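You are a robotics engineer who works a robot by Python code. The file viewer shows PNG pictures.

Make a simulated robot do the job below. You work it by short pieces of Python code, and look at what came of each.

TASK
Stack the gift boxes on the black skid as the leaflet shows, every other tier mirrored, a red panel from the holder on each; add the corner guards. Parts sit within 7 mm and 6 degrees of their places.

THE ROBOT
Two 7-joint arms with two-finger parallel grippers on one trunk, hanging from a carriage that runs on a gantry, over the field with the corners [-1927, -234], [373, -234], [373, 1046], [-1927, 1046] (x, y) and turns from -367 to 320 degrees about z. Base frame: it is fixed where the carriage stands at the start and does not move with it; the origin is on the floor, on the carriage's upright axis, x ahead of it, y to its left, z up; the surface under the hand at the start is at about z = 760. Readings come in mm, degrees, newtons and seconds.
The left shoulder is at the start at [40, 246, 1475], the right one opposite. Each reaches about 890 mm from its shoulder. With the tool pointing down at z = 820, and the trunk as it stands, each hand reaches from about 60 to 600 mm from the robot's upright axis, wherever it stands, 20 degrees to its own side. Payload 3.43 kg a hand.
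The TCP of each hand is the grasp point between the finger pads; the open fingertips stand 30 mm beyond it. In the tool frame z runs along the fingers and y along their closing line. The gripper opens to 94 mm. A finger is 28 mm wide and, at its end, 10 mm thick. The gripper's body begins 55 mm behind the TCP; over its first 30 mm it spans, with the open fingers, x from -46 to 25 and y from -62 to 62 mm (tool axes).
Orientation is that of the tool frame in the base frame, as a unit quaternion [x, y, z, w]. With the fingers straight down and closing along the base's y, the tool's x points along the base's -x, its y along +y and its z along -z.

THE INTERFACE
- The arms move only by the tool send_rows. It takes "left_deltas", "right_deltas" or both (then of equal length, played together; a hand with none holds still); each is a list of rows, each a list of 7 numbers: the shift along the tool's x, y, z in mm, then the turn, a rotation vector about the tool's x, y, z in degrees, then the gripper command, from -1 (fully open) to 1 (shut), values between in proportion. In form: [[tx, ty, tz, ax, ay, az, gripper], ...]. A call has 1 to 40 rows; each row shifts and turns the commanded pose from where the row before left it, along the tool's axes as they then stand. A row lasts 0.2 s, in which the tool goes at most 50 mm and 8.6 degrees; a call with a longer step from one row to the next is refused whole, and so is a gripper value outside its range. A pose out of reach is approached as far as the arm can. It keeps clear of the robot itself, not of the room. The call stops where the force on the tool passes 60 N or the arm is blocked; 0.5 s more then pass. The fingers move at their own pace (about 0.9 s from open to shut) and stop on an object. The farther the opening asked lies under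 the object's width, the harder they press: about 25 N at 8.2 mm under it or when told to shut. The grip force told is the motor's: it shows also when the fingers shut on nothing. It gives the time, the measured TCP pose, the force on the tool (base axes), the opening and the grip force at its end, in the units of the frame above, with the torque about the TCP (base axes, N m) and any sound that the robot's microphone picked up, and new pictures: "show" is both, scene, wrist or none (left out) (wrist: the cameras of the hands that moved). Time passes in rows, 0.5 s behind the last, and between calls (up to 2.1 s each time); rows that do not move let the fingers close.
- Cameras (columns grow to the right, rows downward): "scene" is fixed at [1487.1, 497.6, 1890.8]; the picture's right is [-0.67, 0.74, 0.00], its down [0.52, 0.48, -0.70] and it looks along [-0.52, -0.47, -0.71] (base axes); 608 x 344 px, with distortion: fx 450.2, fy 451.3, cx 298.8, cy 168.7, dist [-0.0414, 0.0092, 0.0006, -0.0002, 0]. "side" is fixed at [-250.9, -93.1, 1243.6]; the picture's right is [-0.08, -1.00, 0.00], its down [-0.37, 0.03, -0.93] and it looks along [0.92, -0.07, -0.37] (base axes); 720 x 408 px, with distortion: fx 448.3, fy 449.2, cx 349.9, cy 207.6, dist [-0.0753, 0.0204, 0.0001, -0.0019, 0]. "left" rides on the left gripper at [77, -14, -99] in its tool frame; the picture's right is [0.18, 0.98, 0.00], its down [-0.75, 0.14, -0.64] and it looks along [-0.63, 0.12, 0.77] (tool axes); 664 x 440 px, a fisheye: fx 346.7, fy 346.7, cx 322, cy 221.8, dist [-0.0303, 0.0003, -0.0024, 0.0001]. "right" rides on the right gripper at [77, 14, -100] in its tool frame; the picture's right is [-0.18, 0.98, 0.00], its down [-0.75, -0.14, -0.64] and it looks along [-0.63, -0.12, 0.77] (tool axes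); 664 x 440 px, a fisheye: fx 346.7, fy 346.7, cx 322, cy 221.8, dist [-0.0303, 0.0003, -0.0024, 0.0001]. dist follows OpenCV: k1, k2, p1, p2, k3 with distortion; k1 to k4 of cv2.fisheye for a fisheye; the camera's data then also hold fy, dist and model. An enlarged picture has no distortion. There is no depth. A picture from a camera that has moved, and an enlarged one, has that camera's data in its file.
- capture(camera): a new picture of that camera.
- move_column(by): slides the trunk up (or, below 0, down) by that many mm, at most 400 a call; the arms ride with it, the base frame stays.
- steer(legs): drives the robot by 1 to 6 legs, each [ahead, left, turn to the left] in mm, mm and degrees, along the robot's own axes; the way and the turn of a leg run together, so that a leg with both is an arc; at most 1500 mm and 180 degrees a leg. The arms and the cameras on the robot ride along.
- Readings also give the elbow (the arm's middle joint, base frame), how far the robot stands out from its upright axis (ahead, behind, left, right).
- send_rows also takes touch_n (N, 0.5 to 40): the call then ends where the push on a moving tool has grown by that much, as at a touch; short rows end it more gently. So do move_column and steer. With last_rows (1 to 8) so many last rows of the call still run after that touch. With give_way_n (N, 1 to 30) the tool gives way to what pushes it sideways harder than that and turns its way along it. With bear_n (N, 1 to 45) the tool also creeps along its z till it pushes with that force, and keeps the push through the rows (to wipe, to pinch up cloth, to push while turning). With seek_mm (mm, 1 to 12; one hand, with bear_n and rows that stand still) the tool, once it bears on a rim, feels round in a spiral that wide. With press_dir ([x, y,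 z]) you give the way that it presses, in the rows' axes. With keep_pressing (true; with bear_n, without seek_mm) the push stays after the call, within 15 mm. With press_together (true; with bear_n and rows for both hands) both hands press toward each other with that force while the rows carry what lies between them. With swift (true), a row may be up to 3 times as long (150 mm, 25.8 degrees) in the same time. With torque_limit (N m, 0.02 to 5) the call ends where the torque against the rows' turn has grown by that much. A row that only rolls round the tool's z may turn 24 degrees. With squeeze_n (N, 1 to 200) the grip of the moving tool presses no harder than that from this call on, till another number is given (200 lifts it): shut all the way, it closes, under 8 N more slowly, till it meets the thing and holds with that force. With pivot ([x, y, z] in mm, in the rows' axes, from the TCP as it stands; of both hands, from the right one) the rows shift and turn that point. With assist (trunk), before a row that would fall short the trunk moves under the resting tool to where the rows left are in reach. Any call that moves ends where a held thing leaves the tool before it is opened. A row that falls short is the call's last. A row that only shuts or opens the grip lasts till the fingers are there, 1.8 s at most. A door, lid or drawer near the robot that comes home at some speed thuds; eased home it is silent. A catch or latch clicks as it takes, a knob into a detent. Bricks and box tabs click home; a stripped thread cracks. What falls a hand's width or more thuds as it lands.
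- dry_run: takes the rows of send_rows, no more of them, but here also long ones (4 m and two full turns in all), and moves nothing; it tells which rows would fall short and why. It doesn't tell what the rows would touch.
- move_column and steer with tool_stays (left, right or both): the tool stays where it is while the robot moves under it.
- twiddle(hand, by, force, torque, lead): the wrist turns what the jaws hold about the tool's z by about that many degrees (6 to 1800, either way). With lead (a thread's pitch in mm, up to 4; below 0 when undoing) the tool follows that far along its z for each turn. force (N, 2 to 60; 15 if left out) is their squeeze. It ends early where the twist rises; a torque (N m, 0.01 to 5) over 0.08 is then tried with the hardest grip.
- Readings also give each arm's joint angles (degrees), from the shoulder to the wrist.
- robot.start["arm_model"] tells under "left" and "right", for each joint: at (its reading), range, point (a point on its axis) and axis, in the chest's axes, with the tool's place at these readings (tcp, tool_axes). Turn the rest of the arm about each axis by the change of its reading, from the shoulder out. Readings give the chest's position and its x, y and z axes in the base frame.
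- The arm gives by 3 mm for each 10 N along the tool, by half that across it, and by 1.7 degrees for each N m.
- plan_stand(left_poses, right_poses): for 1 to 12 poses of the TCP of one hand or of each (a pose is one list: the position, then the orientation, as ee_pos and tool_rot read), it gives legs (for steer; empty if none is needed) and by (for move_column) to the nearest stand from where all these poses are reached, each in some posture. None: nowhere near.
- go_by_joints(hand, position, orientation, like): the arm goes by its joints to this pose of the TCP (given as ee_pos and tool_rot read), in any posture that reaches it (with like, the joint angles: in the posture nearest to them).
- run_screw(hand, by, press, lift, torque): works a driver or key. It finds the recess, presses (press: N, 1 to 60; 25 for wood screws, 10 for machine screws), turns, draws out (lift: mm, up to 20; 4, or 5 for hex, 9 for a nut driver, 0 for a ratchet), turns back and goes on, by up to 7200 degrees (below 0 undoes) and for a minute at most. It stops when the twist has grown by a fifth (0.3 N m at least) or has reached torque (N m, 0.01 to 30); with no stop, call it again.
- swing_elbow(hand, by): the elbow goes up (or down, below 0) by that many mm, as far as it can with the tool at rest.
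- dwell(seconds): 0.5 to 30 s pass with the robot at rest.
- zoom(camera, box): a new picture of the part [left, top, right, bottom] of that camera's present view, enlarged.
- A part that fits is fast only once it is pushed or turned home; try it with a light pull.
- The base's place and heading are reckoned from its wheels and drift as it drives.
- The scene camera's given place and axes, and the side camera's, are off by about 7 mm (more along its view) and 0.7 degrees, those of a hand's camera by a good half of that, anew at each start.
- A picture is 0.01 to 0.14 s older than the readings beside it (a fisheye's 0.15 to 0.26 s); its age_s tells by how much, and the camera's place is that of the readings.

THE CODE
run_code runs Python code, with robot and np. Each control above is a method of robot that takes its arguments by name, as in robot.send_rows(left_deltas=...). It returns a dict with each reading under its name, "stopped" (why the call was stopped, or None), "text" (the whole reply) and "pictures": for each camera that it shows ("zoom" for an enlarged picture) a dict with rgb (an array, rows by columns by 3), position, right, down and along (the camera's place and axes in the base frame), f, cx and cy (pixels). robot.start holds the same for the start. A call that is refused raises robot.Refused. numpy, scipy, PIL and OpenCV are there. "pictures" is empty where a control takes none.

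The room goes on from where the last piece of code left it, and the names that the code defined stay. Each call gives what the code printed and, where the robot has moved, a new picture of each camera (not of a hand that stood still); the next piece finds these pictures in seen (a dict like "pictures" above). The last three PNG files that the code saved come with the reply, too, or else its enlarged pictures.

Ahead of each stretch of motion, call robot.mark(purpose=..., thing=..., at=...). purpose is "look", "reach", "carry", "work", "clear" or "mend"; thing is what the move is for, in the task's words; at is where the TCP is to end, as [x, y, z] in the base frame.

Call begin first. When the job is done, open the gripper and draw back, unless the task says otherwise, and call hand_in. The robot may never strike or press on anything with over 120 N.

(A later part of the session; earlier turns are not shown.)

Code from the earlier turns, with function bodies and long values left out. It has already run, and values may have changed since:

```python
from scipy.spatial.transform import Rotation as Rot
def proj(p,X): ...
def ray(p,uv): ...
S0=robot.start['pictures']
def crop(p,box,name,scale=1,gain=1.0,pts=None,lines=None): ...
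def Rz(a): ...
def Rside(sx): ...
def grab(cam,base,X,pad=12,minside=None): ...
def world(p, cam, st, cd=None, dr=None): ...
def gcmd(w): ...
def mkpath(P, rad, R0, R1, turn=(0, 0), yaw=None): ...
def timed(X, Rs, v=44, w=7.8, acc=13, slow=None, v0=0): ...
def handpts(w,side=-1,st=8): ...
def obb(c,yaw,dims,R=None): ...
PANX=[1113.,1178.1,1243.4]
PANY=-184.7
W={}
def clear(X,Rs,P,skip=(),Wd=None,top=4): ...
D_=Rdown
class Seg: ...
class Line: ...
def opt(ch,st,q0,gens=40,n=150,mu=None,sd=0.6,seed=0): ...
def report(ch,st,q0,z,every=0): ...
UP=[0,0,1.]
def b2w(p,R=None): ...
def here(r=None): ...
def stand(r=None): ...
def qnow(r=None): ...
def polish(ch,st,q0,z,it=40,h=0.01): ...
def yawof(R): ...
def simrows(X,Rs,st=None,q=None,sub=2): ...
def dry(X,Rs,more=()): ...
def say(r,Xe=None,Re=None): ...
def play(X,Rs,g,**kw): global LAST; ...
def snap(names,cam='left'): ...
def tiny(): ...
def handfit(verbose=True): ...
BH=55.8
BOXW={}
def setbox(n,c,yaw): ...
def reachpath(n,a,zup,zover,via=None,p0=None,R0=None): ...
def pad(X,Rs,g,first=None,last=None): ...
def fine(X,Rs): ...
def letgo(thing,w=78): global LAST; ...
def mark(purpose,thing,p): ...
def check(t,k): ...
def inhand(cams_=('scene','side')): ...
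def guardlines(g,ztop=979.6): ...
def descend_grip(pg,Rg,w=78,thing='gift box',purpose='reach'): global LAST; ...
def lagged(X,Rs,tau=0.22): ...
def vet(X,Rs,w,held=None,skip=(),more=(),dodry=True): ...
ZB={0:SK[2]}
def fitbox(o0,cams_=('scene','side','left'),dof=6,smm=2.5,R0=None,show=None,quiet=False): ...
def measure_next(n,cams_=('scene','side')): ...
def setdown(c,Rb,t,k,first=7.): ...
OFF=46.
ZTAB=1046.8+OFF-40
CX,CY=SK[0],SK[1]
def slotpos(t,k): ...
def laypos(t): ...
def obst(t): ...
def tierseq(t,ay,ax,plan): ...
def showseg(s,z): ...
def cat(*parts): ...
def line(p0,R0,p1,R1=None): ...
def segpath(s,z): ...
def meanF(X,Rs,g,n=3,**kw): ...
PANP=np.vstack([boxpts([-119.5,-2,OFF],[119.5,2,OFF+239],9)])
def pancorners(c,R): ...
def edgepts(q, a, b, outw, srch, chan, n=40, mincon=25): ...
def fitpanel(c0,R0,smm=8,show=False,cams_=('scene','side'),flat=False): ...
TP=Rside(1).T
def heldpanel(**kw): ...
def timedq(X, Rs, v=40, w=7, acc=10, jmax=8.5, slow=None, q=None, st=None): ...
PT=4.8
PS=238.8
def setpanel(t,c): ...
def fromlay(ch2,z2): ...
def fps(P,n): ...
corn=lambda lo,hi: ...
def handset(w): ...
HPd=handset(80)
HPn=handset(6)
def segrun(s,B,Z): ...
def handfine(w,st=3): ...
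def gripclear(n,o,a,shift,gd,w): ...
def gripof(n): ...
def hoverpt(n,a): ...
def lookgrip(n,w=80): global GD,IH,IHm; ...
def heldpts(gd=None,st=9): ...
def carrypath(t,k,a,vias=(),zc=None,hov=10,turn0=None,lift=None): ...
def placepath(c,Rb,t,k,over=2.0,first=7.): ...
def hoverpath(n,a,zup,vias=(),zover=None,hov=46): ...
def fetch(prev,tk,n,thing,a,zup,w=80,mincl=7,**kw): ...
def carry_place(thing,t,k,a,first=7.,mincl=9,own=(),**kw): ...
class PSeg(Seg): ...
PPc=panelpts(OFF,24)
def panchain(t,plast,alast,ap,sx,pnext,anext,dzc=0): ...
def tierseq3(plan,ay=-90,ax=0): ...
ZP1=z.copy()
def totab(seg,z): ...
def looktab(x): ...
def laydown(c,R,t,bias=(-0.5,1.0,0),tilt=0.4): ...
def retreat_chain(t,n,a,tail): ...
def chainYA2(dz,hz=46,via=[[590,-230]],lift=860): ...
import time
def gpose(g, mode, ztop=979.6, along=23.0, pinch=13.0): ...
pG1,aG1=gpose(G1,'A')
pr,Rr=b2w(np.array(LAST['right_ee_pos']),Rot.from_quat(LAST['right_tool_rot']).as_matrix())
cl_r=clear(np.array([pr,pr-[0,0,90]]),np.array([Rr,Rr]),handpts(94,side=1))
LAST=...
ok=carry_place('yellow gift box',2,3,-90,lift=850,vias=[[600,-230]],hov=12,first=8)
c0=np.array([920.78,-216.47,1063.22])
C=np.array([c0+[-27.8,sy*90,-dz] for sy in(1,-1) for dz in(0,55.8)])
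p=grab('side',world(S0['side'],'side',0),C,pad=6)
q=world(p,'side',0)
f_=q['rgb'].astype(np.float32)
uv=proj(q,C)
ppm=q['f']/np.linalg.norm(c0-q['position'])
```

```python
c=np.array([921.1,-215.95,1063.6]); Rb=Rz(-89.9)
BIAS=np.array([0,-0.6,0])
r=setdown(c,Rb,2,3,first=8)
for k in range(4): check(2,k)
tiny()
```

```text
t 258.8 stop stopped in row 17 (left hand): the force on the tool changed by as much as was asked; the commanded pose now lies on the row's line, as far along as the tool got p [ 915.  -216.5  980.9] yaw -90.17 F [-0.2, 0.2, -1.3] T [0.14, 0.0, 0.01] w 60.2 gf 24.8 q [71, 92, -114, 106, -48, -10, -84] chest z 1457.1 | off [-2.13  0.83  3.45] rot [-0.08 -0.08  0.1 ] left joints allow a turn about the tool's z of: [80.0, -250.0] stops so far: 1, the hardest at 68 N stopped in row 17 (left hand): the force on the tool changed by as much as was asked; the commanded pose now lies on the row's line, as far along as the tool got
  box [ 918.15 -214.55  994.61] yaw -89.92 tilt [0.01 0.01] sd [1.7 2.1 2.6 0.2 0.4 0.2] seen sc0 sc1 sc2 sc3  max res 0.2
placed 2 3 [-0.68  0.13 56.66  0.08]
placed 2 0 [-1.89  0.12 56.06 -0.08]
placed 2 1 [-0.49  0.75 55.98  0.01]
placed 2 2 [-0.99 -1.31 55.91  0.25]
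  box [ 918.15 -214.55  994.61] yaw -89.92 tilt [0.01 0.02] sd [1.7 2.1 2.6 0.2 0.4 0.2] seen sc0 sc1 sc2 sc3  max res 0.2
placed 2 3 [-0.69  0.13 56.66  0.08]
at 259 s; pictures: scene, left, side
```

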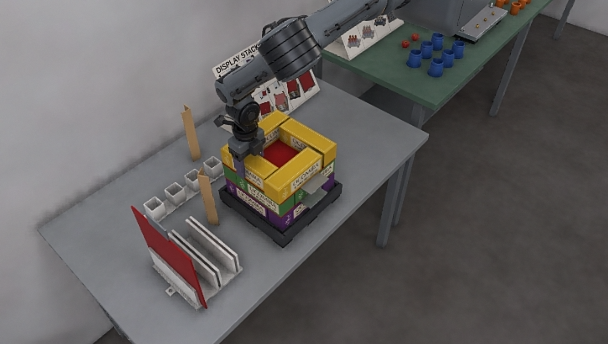

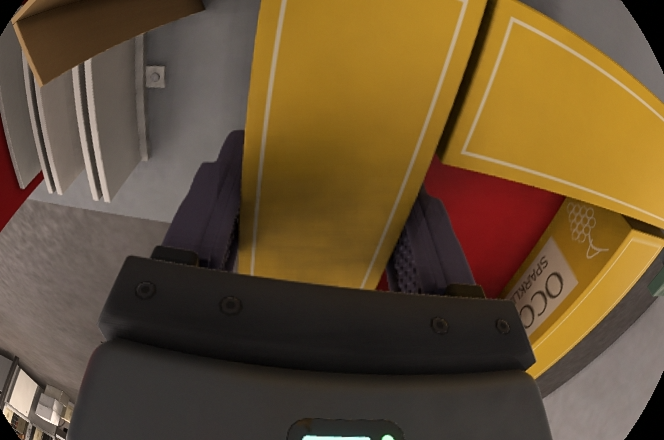

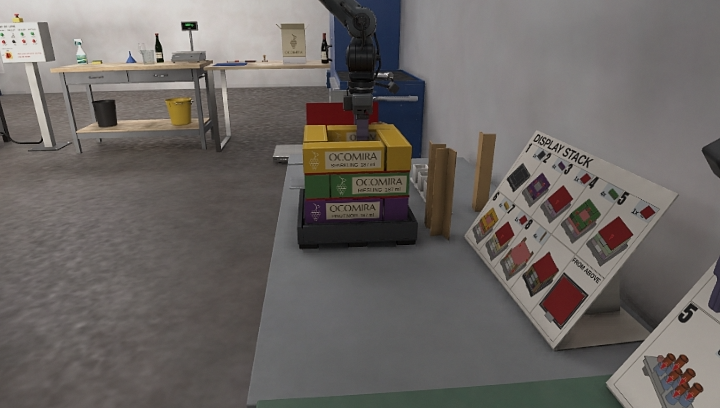

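```python
c,R=fitbox(np.r_[slotpos(2,3)[:2],993.9,-90],cams_=('scene',),smm=3,dof=3); setbox('T23',c,yawof(R)); print(c-slotpos(2,3))
p0,R0=here()
Rx=lambda d: Rot.from_euler('x',d,degrees=True).as_matrix()
for th in (0,-12,-24):
    Rt=Rx(th)@D_(-90)
    for dx in (0,6,12,20,30):
        P=[p0,p0+[0,0,75],[1080,-195,1100],[PANX[2]+dx,PANY,ZTAB+40],[PANX[2]+dx,PANY,ZTAB],[PANX[2]+dx,PANY,ZTAB+40]]
        X,Rs=mkpath(P[:4],[(20,20),(60,60)],R0,Rt,turn=(70,20)); X,Rs=timed(X,Rs); X=np.vstack([X,P[4:]]); Rs=np.concatenate([Rs,[Rt,Rt]])
        print(th,Rt[:,2].round(2),dx,simrows(X,Rs)[1],'|',dry(X,Rs)[:230])
tiny()
```

```text
box [ 917.73 -215.06  993.94] yaw -89.91 tilt [-0.  0.] sd [0.2 0.2 0.3 0.  0.  0.1] seen sc0 sc1 sc2 sc3  max res 0.3
[-1.11 -0.38 55.99]
0 [ 0.  0. -1.] 0 end [73, 70, -135, 15, -55, 55, -126] err 27.9 cam 150 mar J3:12 J2min 69 jstep 23 links T23:119 | every row is in reach
0 [ 0.  0. -1.] 6 end [69, 69, -138, 12, -50, 60, -122] err 33.8 cam 149 mar J3:9 J2min 68 jstep 29 links T23:119 | every row is in reach
0 [ 0.  0. -1.] 12 end [70, 69, -142, 13, -44, 62, -116] err 24.4 cam 150 mar J3:5 J2min 69 jstep 27 links T23:119 | every row is in reach
0 [ 0.  0. -1.] 20 end [67, 69, -145, 12, -34, 66, -107] err 17.3 cam 147 mar J3:2 J2min 68 jstep 30 links T23:119 | left : row 15 (row 15: joint 3 at its end (1 is at the shoulder); short by 4.0 mm and 0.0 degrees; another posture of the arm reaches the last pose)
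0 [ 0.  0. -1.] 30 end [50, 70, -145, 3, 11, 74, -65] err 18.1 cam 149 mar J3:1 J2min 67 jstep 34 links T23:119 | left : row 16, 17 (row 16: joint 3 at its end (1 is at the shoulder); short by 38.0 mm and 0.0 degrees; another posture of the arm reaches the last pose)
-12 [ 0.   -0.21 -0.98] 0 end [70, 82, -110, 28, -56, 42, -133] err 0.3 cam 158 mar J5:21 J2min 80 jstep 13 links T23:119 | every row is in reach
-12 [ 0.   -0.21 -0.98] 6 end [68, 79, -113, 22, -54, 47, -133] err 0.6 cam 154 mar J4:19 J2min 77 jstep 15 links T23:119 | every row is in reach
-12 [ 0.   -0.21 -0.98] 12 end [67, 77, -117, 18, -51, 53, -130] err 1.5 cam 150 mar J4:15 J2min 75 jstep 17 links T23:119 | every row is in reach
-12 [ 0.   -0.21 -0.98] 20 end [65, 75, -123, 15, -43, 58, -123] err 4.3 cam 149 mar J4:12 J2min 73 jstep 19 links T23:119 | every row is in reach
-12 [ 0.   -0.21 -0.98] 30 end [53, 70, -122, 5, -30, 68, -110] err 7.3 cam 149 mar J4:3 J2min 70 jstep 31 links T23:119 | left : row 16 (row 16: the arm is stretched; short by 7.0 mm and 0.0 degrees; another posture of the arm reaches the last pose)
-24 [ 0.   -0.41 -0.91] 0 end [82, 93, -123, 43, -36, 44, -121] err 0.6 cam 161 mar J3:13 J2min 89 jstep 30 links T23:119 | every row is in reach
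-24 [ 0.   -0.41 -0.91] 6 end [85, 92, -128, 41, -34, 46, -119] err 2.3 cam 161 mar J3:13 J2min 87 jstep 36 links T23:119 | every row is in reach
-24 [ 0.   -0.41 -0.91] 12 end [77, 90, -125, 39, -30, 49, -116] err 5.7 cam 161 mar J3:19 J2min 85 jstep 41 links T23:119 | every row is in reach
-24 [ 0.   -0.41 -0.91] 20 end [87, 89, -143, 37, -18, 54, -106] err 16.9 cam 160 mar J3:4 J2min 82 jstep 51 links T23:119 | every row is in reach
-24 [ 0.   -0.41 -0.91] 30 end [62, 84, -139, 28, 21, 57, -70] err 6.0 cam 161 mar J3:8 J2min 76 jstep 40 links T23:119 | every row is in reach
at 259 s; pictures: scene, side
```

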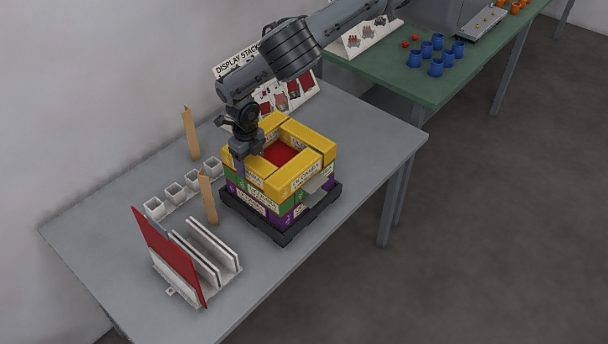

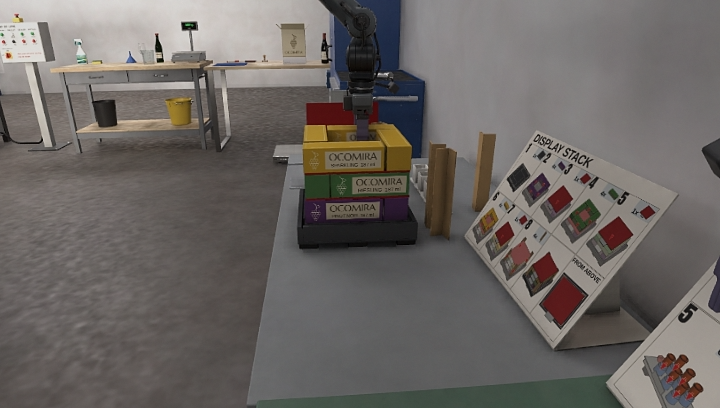

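```python
class PSeg2(PSeg):
    def run(s,B,Z):
        c=segrun(s,B,Z); Rs=s.path(Z)[1]@s.K; return c+(np.maximum(np.abs(Rs[:,:,2,0])-0.25,0)**2).sum(1)*200
def leaned(th,ap=-90):
    Rp=Rx(th)@D_(ap); pv=np.array([PANX[2],PANY,ZTAB]); pp=pv-[0,0,18]-Rp[:,2]*18
    return pp,Rp,Rp.T@D_(ap),Rp.T@(pv-pp)
def panchain3(th,sx,dzc=88,ap=-90,aG=aG1,pG=pG1):
    pp,Rp,K,kv=leaned(th,ap); lay=laypos(2); Rl=Rside(sx)@K.T; pl=lay-Rl@kv; O=obst(2); Oall=O+[obb([PANX[2],PANY,905],0,[8,239,280])]
    p0,R0=here(); ph=pp+[0,0,42]; up=pp+[0,0,max(88,dzc)]
    s3=PSeg2(up,Rp,UP,pl+[0,0,30],Rl,UP,np.vstack([kv+PPc@K.T,HPn[::2]]),O,l0=25,l1=25,need=(32,8,24)); s3.K=K
    return [Seg(p0+[0,0,52],R0,UP,ph,Rp,UP,HPd[::2],Oall,ns=26,need=(28,12,14),l0=30,l1=25),Line(ph,pp,Rp),Line(pp,up,Rp,dz=dzc),s3,Line(pl+[0,0,30],pl,Rl),Line(pl,pl+[0,34,0],Rl),
        Seg(pl+[0,34,0],Rl,[0,1,0],pG+[0,0,38],D_(aG),UP,HPd,O+[obb([827,-45,lay[2]-60],0,[80,40,128]),obb([827,-185,lay[2]],0,[241,241,6])],l0=15,l1=30,need=(28,8,14),ns=30)]
print(laypos(2),ZB,OFF,PT)
t0=time.time(); RES3={}; st=stand(); q0=qnow()
for th,sx,dzc in [(-12,1,88),(-12,1,110)]:
    ch=panchain3(th,sx,dzc)
    z=opt(ch,st,q0,gens=30,n=120,mu=np.r_[np.zeros(20),ZP1[20:]],sd=0.4); print(th,sx,dzc,round(time.time()-t0)); report(ch,st,q0,z); RES3[th,sx,dzc]=z
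```

```text
[827.08 -19.57 996.15] {0: np.float64(815.9514654485654), 1: np.float64(876.9514654485653), 2: np.float64(937.9514654485653)} 46.0 4.8
-12 1 88 20
Seg 35 end [66, 82, -104, 26, -59, 41, -137] err 0.1 cam 158.0 mar J5:22 J2min 82.0 L 387 ang 32 cl 44
Line 4 end [54, 79, -101, 25, -46, 46, -127] err 0.1 cam 158.0 mar J4:23 J2min 79.0 
Line 0 end [54, 79, -101, 25, -46, 46, -127] err 0.0 cam 158.0 mar J4:23 J2min 79.0 
PSeg2 86 end [-47, -4, 51, 72, -61, 58, -110] err 0.2 cam 110.0 mar J1:11 J2min -4.0 L 649 ang 180 cl 35
Line 4 end [-44, 1, 46, 62, -60, 64, -114] err 0.1 cam 151.0 mar J1:22 J2min 1.0 
Line 2 end [-47, 4, 42, 57, -61, 71, -116] err 0.1 cam 144.0 mar J1:19 J2min 4.0 
Seg 57 end [3, 73, -26, 68, -62, -7, -84] err 0.2 cam 135.0 mar J1:13 J2min 4.0 L 458 ang 146 cl 28
-12 1 110 37
Seg 32 end [67, 82, -105, 26, -58, 41, -136] err 0.1 cam 158.0 mar J5:17 J2min 82.0 L 368 ang 22 cl 45
Line 4 end [54, 79, -103, 26, -46, 46, -126] err 0.0 cam 158.0 mar J4:24 J2min 79.0 
Line 0 end [54, 79, -103, 26, -46, 46, -126] err 0.0 cam 158.0 mar J4:24 J2min 79.0 
PSeg2 76 end [-46, 0, 46, 65, -59, 62, -111] err 0.1 cam 112.0 mar J1:13 J2min -1.0 L 605 ang 176 cl 32
Line 3 end [-43, 5, 40, 55, -57, 69, -114] err 0.1 cam 146.0 mar J1:23 J2min 5.0 
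Line 2 end [-45, 8, 35, 50, -56, 77, -115] err 0.0 cam 139.0 mar J1:21 J2min 8.0 
Seg 56 end [8, 72, -34, 64, -59, -6, -85] err 0.2 cam 136.0 mar J1:14 J2min 8.0 L 449 ang 147 cl 29
at 259 s; pictures: none, as the robot has not moved
```

```python
t0=time.time()
for th,sx,dzc,mu in [(-12,1,130,RES3[-12,1,110]),(-8,1,115,RES3[-12,1,110]),(-12,-1,100,None)]:
    ch=panchain3(th,sx,dzc)
    z=opt(ch,st,q0,gens=30,n=120,mu=mu,sd=0.3 if mu is not None else 0.7); print(th,sx,dzc,round(time.time()-t0)); report(ch,st,q0,z); RES3[th,sx,dzc]=z
print(LAST['text'])
```

```text
-12 1 130 20
Seg 31 end [67, 82, -105, 26, -58, 41, -136] err 0.1 cam 158.0 mar J5:22 J2min 82.0 L 363 ang 15 cl 40
Line 4 end [54, 79, -102, 26, -46, 46, -126] err 0.0 cam 158.0 mar J4:24 J2min 79.0 
Line 0 end [54, 79, -102, 26, -46, 46, -126] err 0.0 cam 158.0 mar J4:24 J2min 79.0 
PSeg2 71 end [-45, 3, 41, 60, -54, 67, -111] err 0.1 cam 118.0 mar J1:15 J2min 3.0 L 584 ang 175 cl 33
Line 4 end [-40, 8, 34, 48, -51, 75, -112] err 0.1 cam 143.0 mar J1:26 J2min 8.0 
Line 2 end [-42, 11, 29, 43, -49, 82, -112] err 0.0 cam 137.0 mar J1:24 J2min 11.0 
Seg 52 end [8, 68, -31, 59, -60, -8, -90] err 0.1 cam 136.0 mar J1:13 J2min 11.0 L 442 ang 139 cl 28
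-8 1 115 43
Seg 37 end [71, 77, -115, 20, -60, 45, -136] err 0.3 cam 155.0 mar J5:13 J2min 77.0 L 379 ang 31 cl 27
Line 4 end [59, 75, -113, 20, -47, 49, -125] err 0.0 cam 155.0 mar J4:18 J2min 75.0 
Line 1 end [59, 75, -113, 20, -47, 49, -125] err 0.0 cam 156.0 mar J4:18 J2min 75.0 
PSeg2 76 end [-46, 5, 42, 61, -60, 66, -114] err 0.1 cam 111.0 mar J1:14 J2min 5.0 L 614 ang 176 cl 35
Line 3 end [-42, 10, 34, 50, -57, 74, -117] err 0.1 cam 141.0 mar J1:24 J2min 10.0 
Line 2 end [-44, 14, 28, 45, -55, 82, -117] err 0.0 cam 134.0 mar J1:22 J2min 14.0 
Seg 53 end [6, 69, -28, 62, -61, -9, -88] err 0.1 cam 133.0 mar J1:13 J2min 14.0 L 436 ang 138 cl 25
-12 -1 100 69
Seg 52 end [64, 81, -101, 24, -60, 41, -138] err 0.3 cam 157.0 mar J5:13 J2min 81.0 L 448 ang 88 cl 40
Line 4 end [52, 78, -99, 22, -49, 46, -130] err 0.1 cam 156.0 mar J4:20 J2min 78.0 
Line 0 end [52, 78, -99, 22, -49, 46, -130] err 0.0 cam 156.0 mar J4:20 J2min 78.0 
PSeg2 170 end [-39, 20, -2, 41, 84, 90, -172] err 8.3 cam 81.0 mar J5:0 J2min 20.0 L 598 ang 144 cl 22
Line 210 end [-28, 13, 18, 27, 77, 114, -172] err 7.6 cam 47.0 mar J7:0 J2min 13.0 
Line 162 end [-32, 13, 19, 30, 76, 114, -172] err 14.9 cam 47.0 mar J7:0 J2min 13.0 
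Seg 267 end [2, 70, -22, 65, -63, -10, -88] err 14.9 cam 47.0 mar J7:0 J2min 13.0 L 635 ang 185 cl 31
time_s: 258.8
left_ee_pos: [912.6, -212.4, 981.0]
left_tool_rot: [-0.706, 0.708, 0.0, -0.001]
left_ft_force: [-0.2, 0.2, -1.3]
left_ft_torque: [0.14, 0.0, 0.01]
left_width: 60.2
left_gripper_force: 24.8
left_joint angles: [70.8, 92.4, -114.0, 105.7, -47.8, -9.9, -83.5]
left_elbow: [952.3, -8.1, 1441.1]
right_ee_pos: [-28.9, -432.9, 1060.3]
right_tool_rot: [0.689, 0.725, 0.0, 0.0]
right_ft_force: [-0.4, 0.4, 0.5]
right_ft_torque: [0.0, -0.03, -0.03]
right_width: 94.0
right_gripper_force: 0.0
right_joint angles: [73.1, 67.9, -91.8, 99.3, -73.7, -9.0, 120.3]
right_elbow: [-172.3, -198.9, 1412.0]
left joints allow a turn about the tool's z of: [80.0, -250.0]
trunk travel left (down, up): [-611.0, 170.0]
robot x, y, heading: [366.3, 18.2, -87.2]
stands out: [490.0, 94.0, 647.0, 618.0]
chest position: [365.9, 14.6, 1457.1]
chest axes: [[0.0491, -0.9988, 0.0], [0.9988, 0.0491, -0.0002], [0.0002, 0.0, 1.0]]
stops so far: 1, the hardest at 68 N
stopped in row 17 (left hand): the force on the tool changed by as much as was asked; the commanded pose now lies on the row's line, as far along as the tool got
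at 259 s; pictures: none, as the robot has not moved
```

```python
ch3=panchain3(-12,1,130); z3=polish(ch3,st,q0,RES3[-12,1,130],it=25); report(ch3,st,q0,z3)
showseg(ch3[0],z3[:20]); showseg(ch3[3],z3[20:40]); showseg(ch3[6],z3[40:])
X,Rs=totab(ch3[0],z3[:20]); pp,Rp,K3,kv3=leaned(-12)
ok,cl,_=vet(X,Rs,80,more=[(pp,Rp)])
Xa,Ra=ch3[0].path(z3[None,:20],8); Xb,Rb_=ch3[3].path(z3[None,20:40],17); Xc,Rc=ch3[6].path(z3[None,40:],12)
XX=np.vstack([[here()[0]],Xa[0],Xb[0]-[0,0,130],[ch3[4].p1-[0,0,130]],Xc[0]-[0,0,130]]); RR=np.concatenate([[here()[1]],Ra[0],Rb_[0],[ch3[4].R],Rc[0]])
print(len(XX),dry(XX,RR))
```

```text
Seg 30 end [67, 82, -105, 26, -58, 41, -136] err 0.0 cam 158.0 mar J5:21 J2min 82.0 L 359 ang 14 cl 32
Line 4 end [54, 80, -103, 26, -45, 46, -126] err 0.0 cam 158.0 mar J4:24 J2min 80.0 
Line 0 end [54, 80, -103, 26, -45, 46, -126] err 0.0 cam 158.0 mar J4:24 J2min 80.0 
PSeg2 70 end [-43, 3, 43, 57, -60, 66, -116] err 0.4 cam 121.0 mar J1:17 J2min 3.0 L 574 ang 173 cl 35
Line 4 end [-39, 9, 34, 45, -57, 75, -118] err 0.2 cam 139.0 mar J1:27 J2min 9.0 
Line 3 end [-41, 12, 28, 41, -54, 83, -117] err 0.0 cam 133.0 mar J1:25 J2min 12.0 
Seg 50 end [4, 65, -22, 58, -63, -13, -93] err 0.0 cam 132.0 mar J1:12 J2min 12.0 L 434 ang 130 cl 26
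[[ 914.97 -216.52 1032.9    -0.     -0.     -1.     -0.     -1.      0.  ]
 [ 929.46 -214.43 1055.26   -0.01   -0.01   -1.      0.     -1.      0.01]
 [ 963.31 -210.18 1065.44   -0.01   -0.04   -1.      0.02   -1.      0.04]
 [1002.4  -206.72 1073.22   -0.02   -0.06   -1.      0.03   -1.      0.06]
 [1040.51 -204.47 1082.54   -0.02   -0.08   -1.      0.04   -1.      0.08]
 [1079.33 -201.32 1091.51   -0.02   -0.1    -0.99    0.05   -0.99    0.1 ]
 [1120.15 -195.78 1098.53   -0.02   -0.12   -0.99    0.05   -0.99    0.12]
 [1161.34 -189.41 1104.18   -0.02   -0.15   -0.99    0.04   -0.99    0.15]
 [1200.34 -184.43 1109.34   -0.01   -0.18   -0.98    0.03   -0.98    0.18]
 [1230.97 -181.75 1109.43   -0.     -0.2    -0.98    0.01   -0.98    0.2 ]
 [1243.4  -180.96 1094.41   -0.     -0.21   -0.98    0.     -0.98    0.21]]
[[1243.4  -180.96 1182.41    0.     -0.21   -0.98    0.     -0.98    0.21]
 [1226.96 -164.51 1212.63   -0.08   -0.27   -0.96   -0.03   -0.96    0.27]
 [1185.03 -131.79 1245.38   -0.27   -0.34   -0.9    -0.04   -0.93    0.36]
 [1128.54 -106.96 1258.81   -0.51   -0.3    -0.81   -0.     -0.94    0.35]
 [1065.08  -95.99 1244.42   -0.72   -0.2    -0.67    0.06   -0.97    0.23]
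 [ 998.91  -86.69 1207.05   -0.86   -0.13   -0.49    0.08   -0.99    0.12]
 [ 934.86  -69.55 1154.21   -0.93   -0.18   -0.33    0.14   -0.98    0.15]
 [ 880.71  -48.86 1101.73   -0.89   -0.4    -0.21    0.35   -0.91    0.24]
 [ 844.62  -32.17 1066.72   -0.61   -0.78   -0.1     0.75   -0.62    0.24]
 [ 827.57  -22.84 1048.02   -0.08   -1.     -0.02    0.99   -0.08    0.1 ]
 [ 823.33  -19.96 1026.15    0.21   -0.98    0.      0.98    0.21    0.  ]]
[[ 823.33   14.04  996.15    0.21   -0.98    0.      0.98    0.21   -0.  ]
 [ 837.93   30.84 1003.22    0.11   -0.99   -0.06    0.99    0.11    0.02]
 [ 868.92   26.98 1021.27   -0.11   -0.98   -0.19    0.99   -0.12    0.03]
 [ 897.65    6.78 1045.56   -0.33   -0.89   -0.32    0.93   -0.35    0.02]
 [ 917.96  -25.49 1069.68   -0.49   -0.76   -0.43    0.85   -0.53   -0.02]
 [ 936.22  -65.59 1085.64   -0.57   -0.63   -0.53    0.77   -0.63   -0.08]
 [ 957.85 -109.89 1087.75   -0.6    -0.48   -0.64    0.72   -0.67   -0.17]
 [ 982.47 -157.02 1079.79   -0.55   -0.33   -0.77    0.7    -0.68   -0.21]
 [1008.11 -205.83 1067.75   -0.38   -0.17   -0.91    0.66   -0.74   -0.13]
 [1029.62 -247.41 1053.47   -0.13   -0.04   -0.99    0.55   -0.84   -0.03]
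 [1038.68 -265.06 1034.6     0.      0.     -1.      0.47   -0.88   -0.  ]]
18 rows end [67, 82, -105, 26, -58, 41, -136] err 0.0 cam 158 mar J5:20 J2min 82 jstep 10 links T23:119
 hand [('T23', 9.6, '0.00'), ('P1', 12.9, '0.00'), ('T13', 19.8, '0.00'), ('T22', 19.8, '0.00')]
  every row is in reach
39 every row is in reach
at 259 s; pictures: scene, side
```

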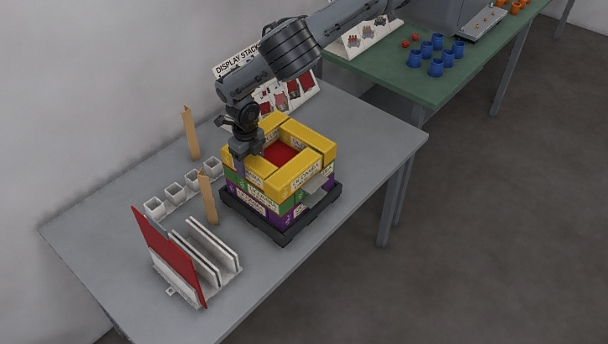

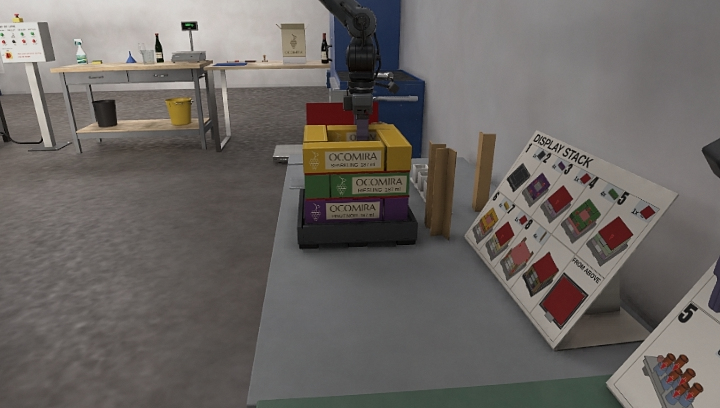

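```python
letgo('yellow gift box',80)
X,Rs=totab(ch3[0],z3[:20]); n=len(X)-1; i0=int(np.argmax(X[1:,2]>1050))+1
g=np.interp(np.arange(n),[i0,i0+6],[gcmd(80),gcmd(30)]); print(i0,g.round(2))
mark('reach','red panel',pp); r=play(X,Rs,g)
q=looktab(PANX[2])
```

```text
t 260.0 stop None p [ 916.8 -216.1  981.9] yaw -90.17 F [-0.8, 0.5, -0.4] T [-0.01, -0.01, 0.0] w 80.3 gf 0.0 q [71, 92, -114, 106, -48, -10, -84] chest z 1457.2 left joints allow a turn about the tool's z of: [80.0, -250.0] stops so far: 1, the hardest at 68 N
4 [-0.7  -0.7  -0.7  -0.7  -0.7  -0.52 -0.35 -0.17  0.01  0.18  0.36  0.36  0.36  0.36  0.36  0.36  0.36  0.36]
t 264.0 stop None p [1242.7 -180.6 1094.4] yaw -89.95 F [0.3, -0.3, -0.5] T [0.01, 0.01, -0.03] w 30.4 gf 0.2 q [66, 81, -104, 24, -59, 41, -137] chest z 1457.2 | off [-0.73  0.36 -0.  ] rot [ 0.8  -0.15  0.09] left joints allow a turn about the tool's z of: [40.0, -310.0] stops so far: 1, the hardest at 68 N
at 264 s; pictures: scene, left, side, z1.png
```

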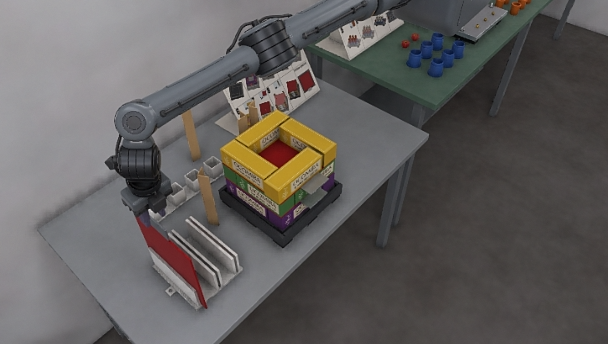

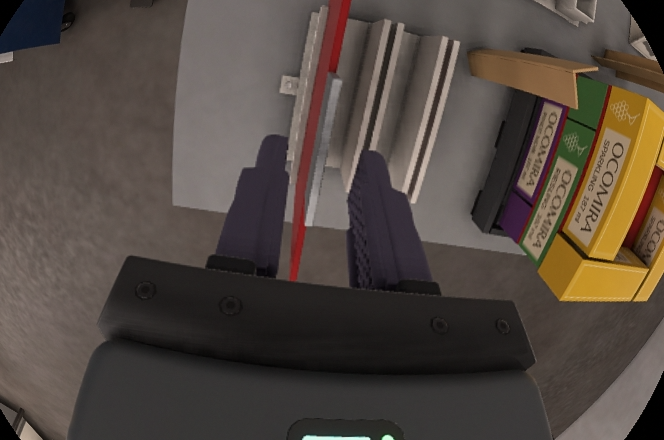

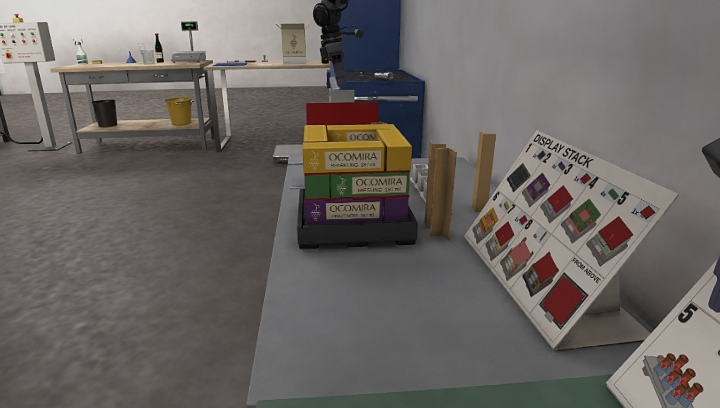

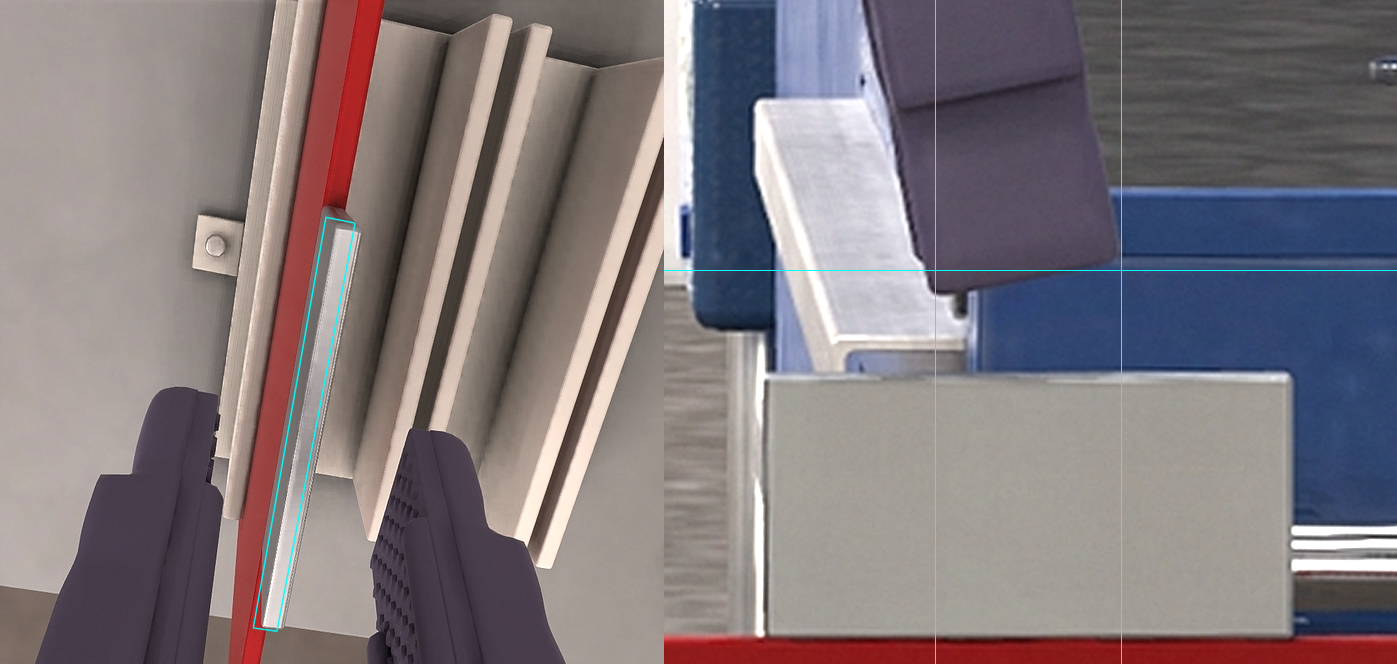

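```python
p0,R0=here(); pg=p0+[-0.7,-3,-40.4]; Rg=Rx(-11.6)@D_(-90)
X,Rs=mkpath([p0,pg+[0,0,28],pg],[(3,3)],R0,Rg,turn=(0,26)); X,Rs=timed(X,Rs,v=8,acc=6)
r=play(X,Rs,gcmd(30),touch_n=8)
if r['stopped'] is None:
    LAST=robot.send_rows(left_deltas=[[0,0,0,0,0,0,1.0]]); say(LAST)
q=looktab(PANX[2])
```

```text
t 266.2 stop None p [1244.2 -186.4 1055.1] yaw -90.04 F [0.2, -0.1, 0.1] T [-0.02, 0.01, 0.0] w 30.4 gf 0.2 q [54, 78, -101, 24, -48, 46, -128] chest z 1457.2 | off [ 2.2 -2.8  1.1] rot [-0.5  -0.24  0.01] left joints allow a turn about the tool's z of: [60.0, -300.0] stops so far: 1, the hardest at 68 N
t 266.9 stop None p [1241.8 -185.  1055.9] yaw -90.01 F [-0.3, -0.5, 1.8] T [-0.03, 0.18, -0.04] w 4.8 gf 24.5 q [54, 78, -101, 23, -48, 46, -128] chest z 1457.2 left joints allow a turn about the tool's z of: [60.0, -300.0] stops so far: 1, the hardest at 68 N
at 267 s; pictures: scene, left, side, z1.png
```

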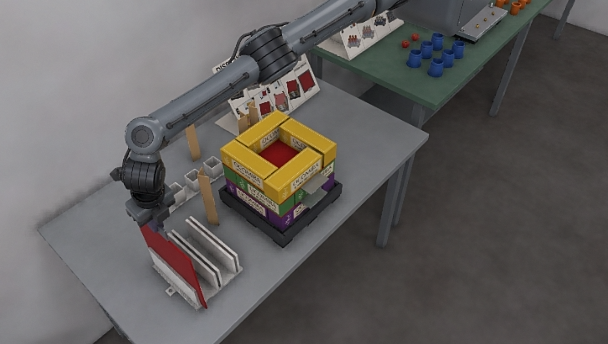

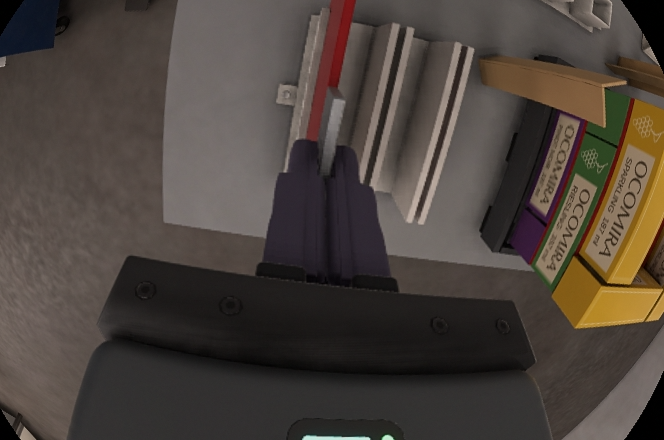

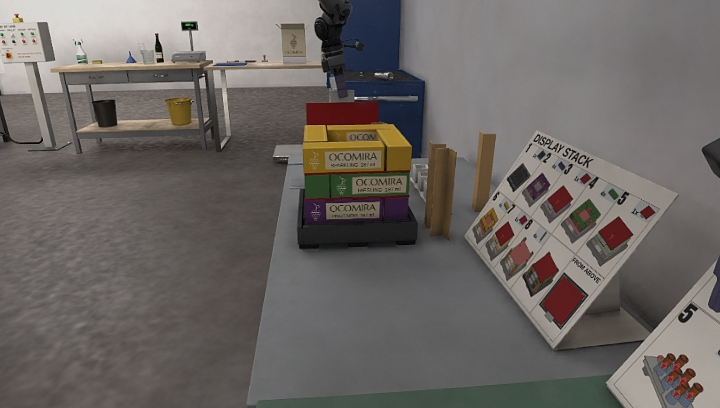

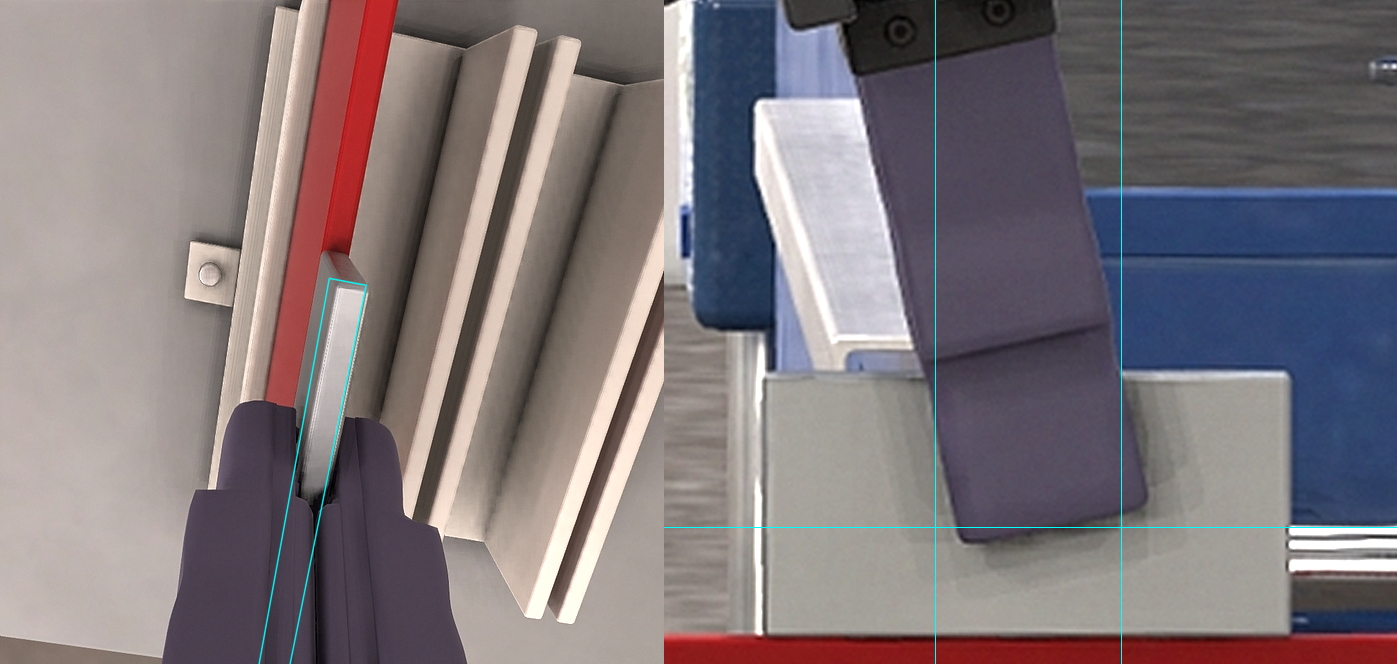

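```python
mark('carry','red panel',ch3[4].p1)
pA,RA=here()
LAST=robot.move_column(by=130); say(LAST)
del W['pan2']
def heldpanel3(**kw):
    p0,R0=here(); c,R=fitpanel(p0+R0@HC3,R0@HR3,**kw); print('  in hand',R0.T@(c-p0),np.degrees(Rot.from_matrix((R0@HR3).T@R).as_rotvec())); return c,R
HC3=RA.T@(np.array([1242,PANY-0.6,1047.2-40-119.5])-pA); HR3=RA.T@D_(-90)@TP
c,R=heldpanel3(smm=6,show=True)
```

```text
t 269.1 stop None p [1242.1 -184.3 1182.2] yaw -90.01 F [0.2, 0.0, -3.3] T [0.0, -0.02, 0.0] w 4.8 gf 25.0 q [54, 78, -101, 23, -47, 46, -128] chest z 1589.8 stops so far: 1, the hardest at 68 N
  panel [1244.24 -184.23 1015.12] d [ 1.94 -0.1   1.12 -0.11  0.14 -0.06] sd [0.1 0.1 0.2 0.1 0.1 0.1] edges [('sc', 0.3), ('sc', 1.0), ('sc', 1.0), ('sc', 0.7), ('si', 0.9), ('si', 0.8), ('si', 0.8)] res 1.4
  in hand [-34.85  -2.16 163.4 ] [-0.14 -0.06  0.11]
at 269 s; pictures: scene, right, left, side, z1.png, z2.png
```

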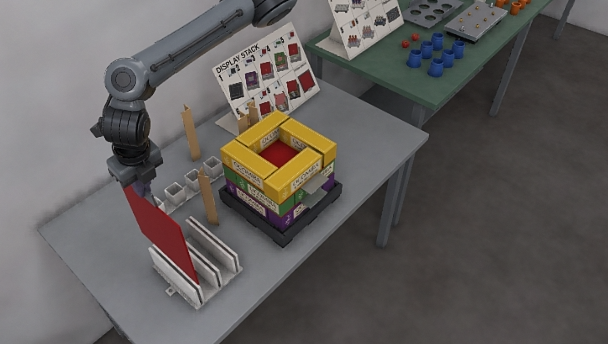

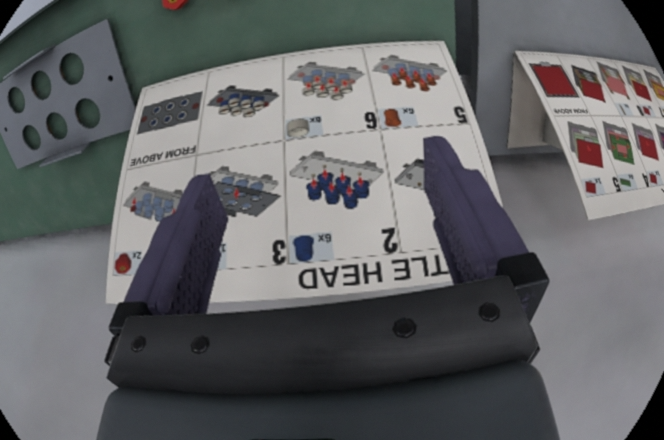

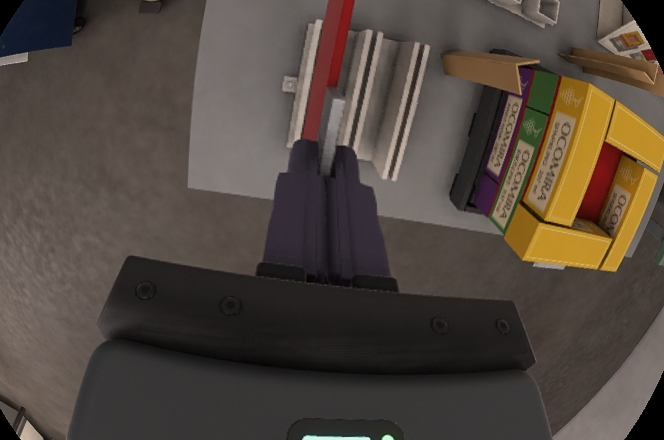

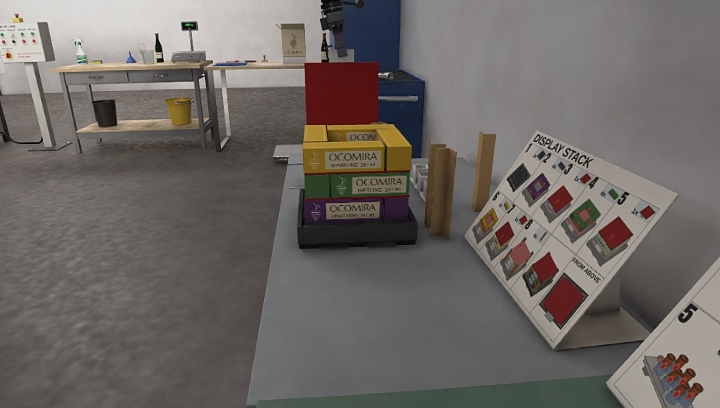

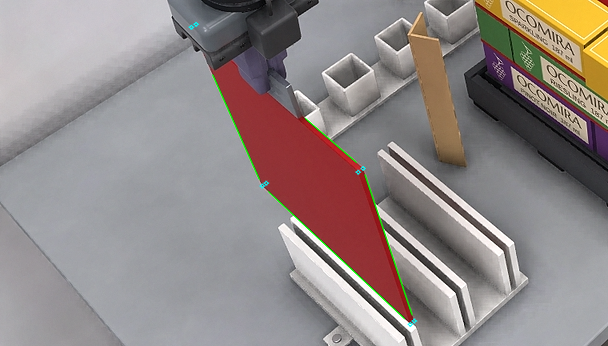

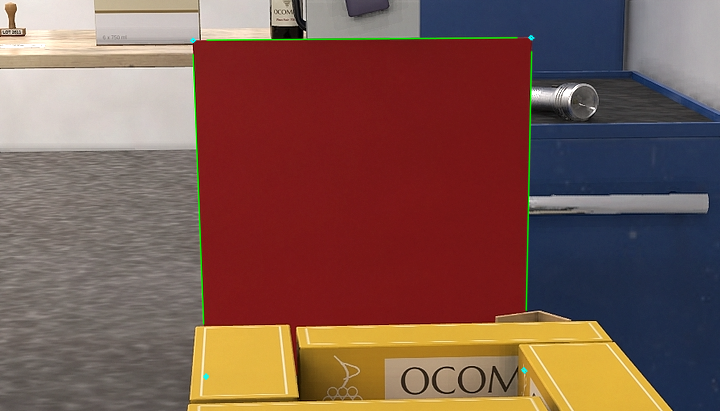

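```python
p0,R0=here(); HC3=R0.T@(c-p0); HC3[1]=-0.5; HR3=R0.T@R
print(Rside(1)@TP)
tgt=np.array([CX,CY,ZB[2]+BH+PT/2]); Rl=HR3.T; pl=tgt-Rl@HC3; print(pl,Rl)
import copy
s3=copy.copy(ch3[3]); s3.p0=p0; s3.R0=R0; s3.R1=Rl; s3.p1=pl+[0,0,26]; s3.rv=Rot.from_matrix(Rl@R0.T).as_rotvec()
chb=[s3,Line(s3.p1,pl,Rl),Line(pl,pl+[0,34,0],Rl),ch3[6]]
zb=polish(chb,stand(),qnow(),z3[20:],it=15); report(chb,stand(),qnow(),zb)
X,Rs=timedq(*segpath(s3,zb[:20]),v=38,w=7,acc=9,jmax=9,slow=(10,14,25,12))
PH=HC3+(PANP-[0,0,OFF+PS/2])@(HR3@TP.T).T
ok,ca,cb=vet(X,Rs,5,PH,more=[(pl,Rl)])
```

```text
[[1. 0. 0.]
 [0. 1. 0.]
 [0. 0. 1.]]
[826.99 -17.99 997.07] [[ 0.98  0.    0.21]
 [ 0.21 -0.   -0.98]
 [-0.    1.   -0.  ]]
PSeg2 70 end [-42, 5, 42, 55, -60, 68, -116] err 0.0 cam 121.0 mar J1:17 J2min 5.0 L 574 ang 173 cl 33
Line 3 end [-39, 10, 34, 44, -56, 76, -117] err 0.1 cam 139.0 mar J1:27 J2min 10.0 
Line 3 end [-40, 13, 27, 39, -53, 84, -116] err 0.0 cam 133.0 mar J1:26 J2min 13.0 
Seg 49 end [5, 65, -23, 58, -62, -13, -94] err 0.0 cam 132.0 mar J1:12 J2min 13.0 L 437 ang 130 cl 28
38 rows end [-42, 5, 42, 54, -61, 68, -117] err 0.0 cam 120 mar J1:18 J2min 5 jstep 9 links T20:136
 hand [('T20', 22.6, '0.99'), ('P1', 59.2, '0.99'), ('T21', 61.3, '0.99'), ('T10', 79.6, '0.99')]
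 held [('T20', 17.7, 'lag0.26'), ('T23', 24.2, 'lag0.25'), ('G1', 25.2, 'lag0.17'), ('T21', 26.2, '0.99'), ('T22', 26.3, '0.99'), ('holder', 50.9, '0.00')]
  every row is in reach
at 269 s; pictures: scene, side
```

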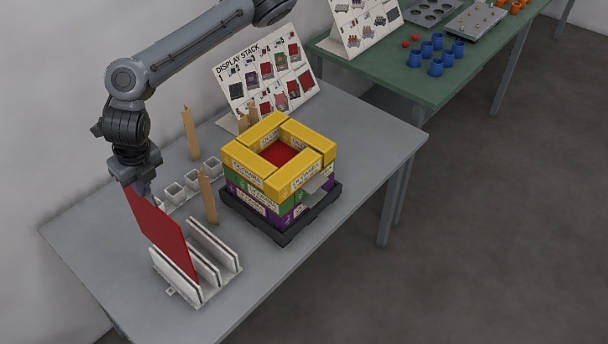

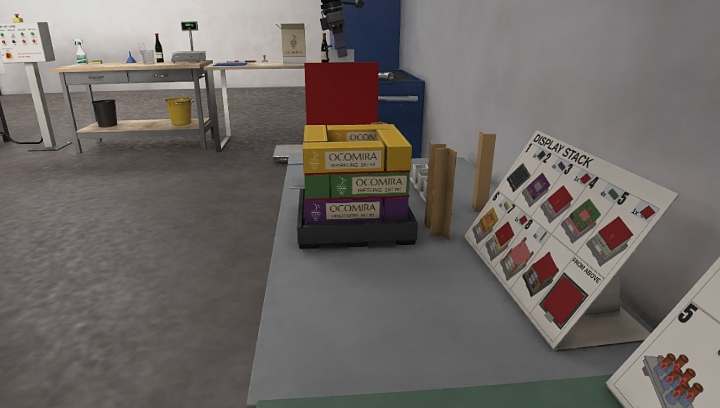

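```python
zc_=zb[:20].copy(); zc_[2]+=0.28; zc_[5]+=0.15
X,Rs=timedq(*segpath(s3,zc_),v=40,w=7.3,acc=9,jmax=9.5,slow=(10,14,25,12))
ok,ca,cb=vet(X,Rs,5,PH,more=[(pl,Rl)])
if ok and min(cb.values())>24 and len(X)<=41:
    mark('carry','red panel',pl); r=play(X,Rs,1.0)
    c,R=heldpanel3(smm=7,show=True)
```

```text
38 rows end [-36, 9, 47, 41, -82, 65, -137] err 0.1 cam 111 mar J5:0 J2min 8 jstep 10 links T20:137
 hand [('T20', 22.6, '0.99'), ('P1', 59.2, '0.99'), ('T21', 61.3, '0.99'), ('T10', 79.6, '0.99')]
 held [('T20', 26.1, '0.99'), ('T21', 26.2, '0.99'), ('T23', 26.2, '0.99'), ('T22', 26.3, '0.99'), ('G1', 40.4, 'lag0.18'), ('holder', 50.9, '0.00')]
  every row is in reach
t 277.8 stop None p [ 828.2  -17.6 1025.9] yaw 12.09 F [1.1, -0.2, -2.0] T [0.49, -0.01, 0.04] w 4.7 gf 24.8 q [-42, 4, 45, 54, -66, 66, -120] chest z 1585.4 | off [1.22 0.39 2.83] rot [0.01 0.05 0.02] left joints allow a turn about the tool's z of: [170.0, -310.0] stops so far: 1, the hardest at 68 N
  panel [ 831.15 -181.67 1021.33] d [ 2.81  3.02 -3.63  0.82 -0.28 -0.33] sd [0.2 0.2 0.1 0.  0.  0.1] edges [('sc', 0.8), ('sc', 1.0), ('sc', 0.6), ('sc', 1.0), ('si', 1.0), ('si', 0.9), ('si', 0.6), ('si', 1.0)] res 2.4
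  in hand [-31.47  -4.13 161.05] [ 0.82 -0.28 -0.33]
at 278 s; pictures: scene, left, side, z1.png, z2.png
```

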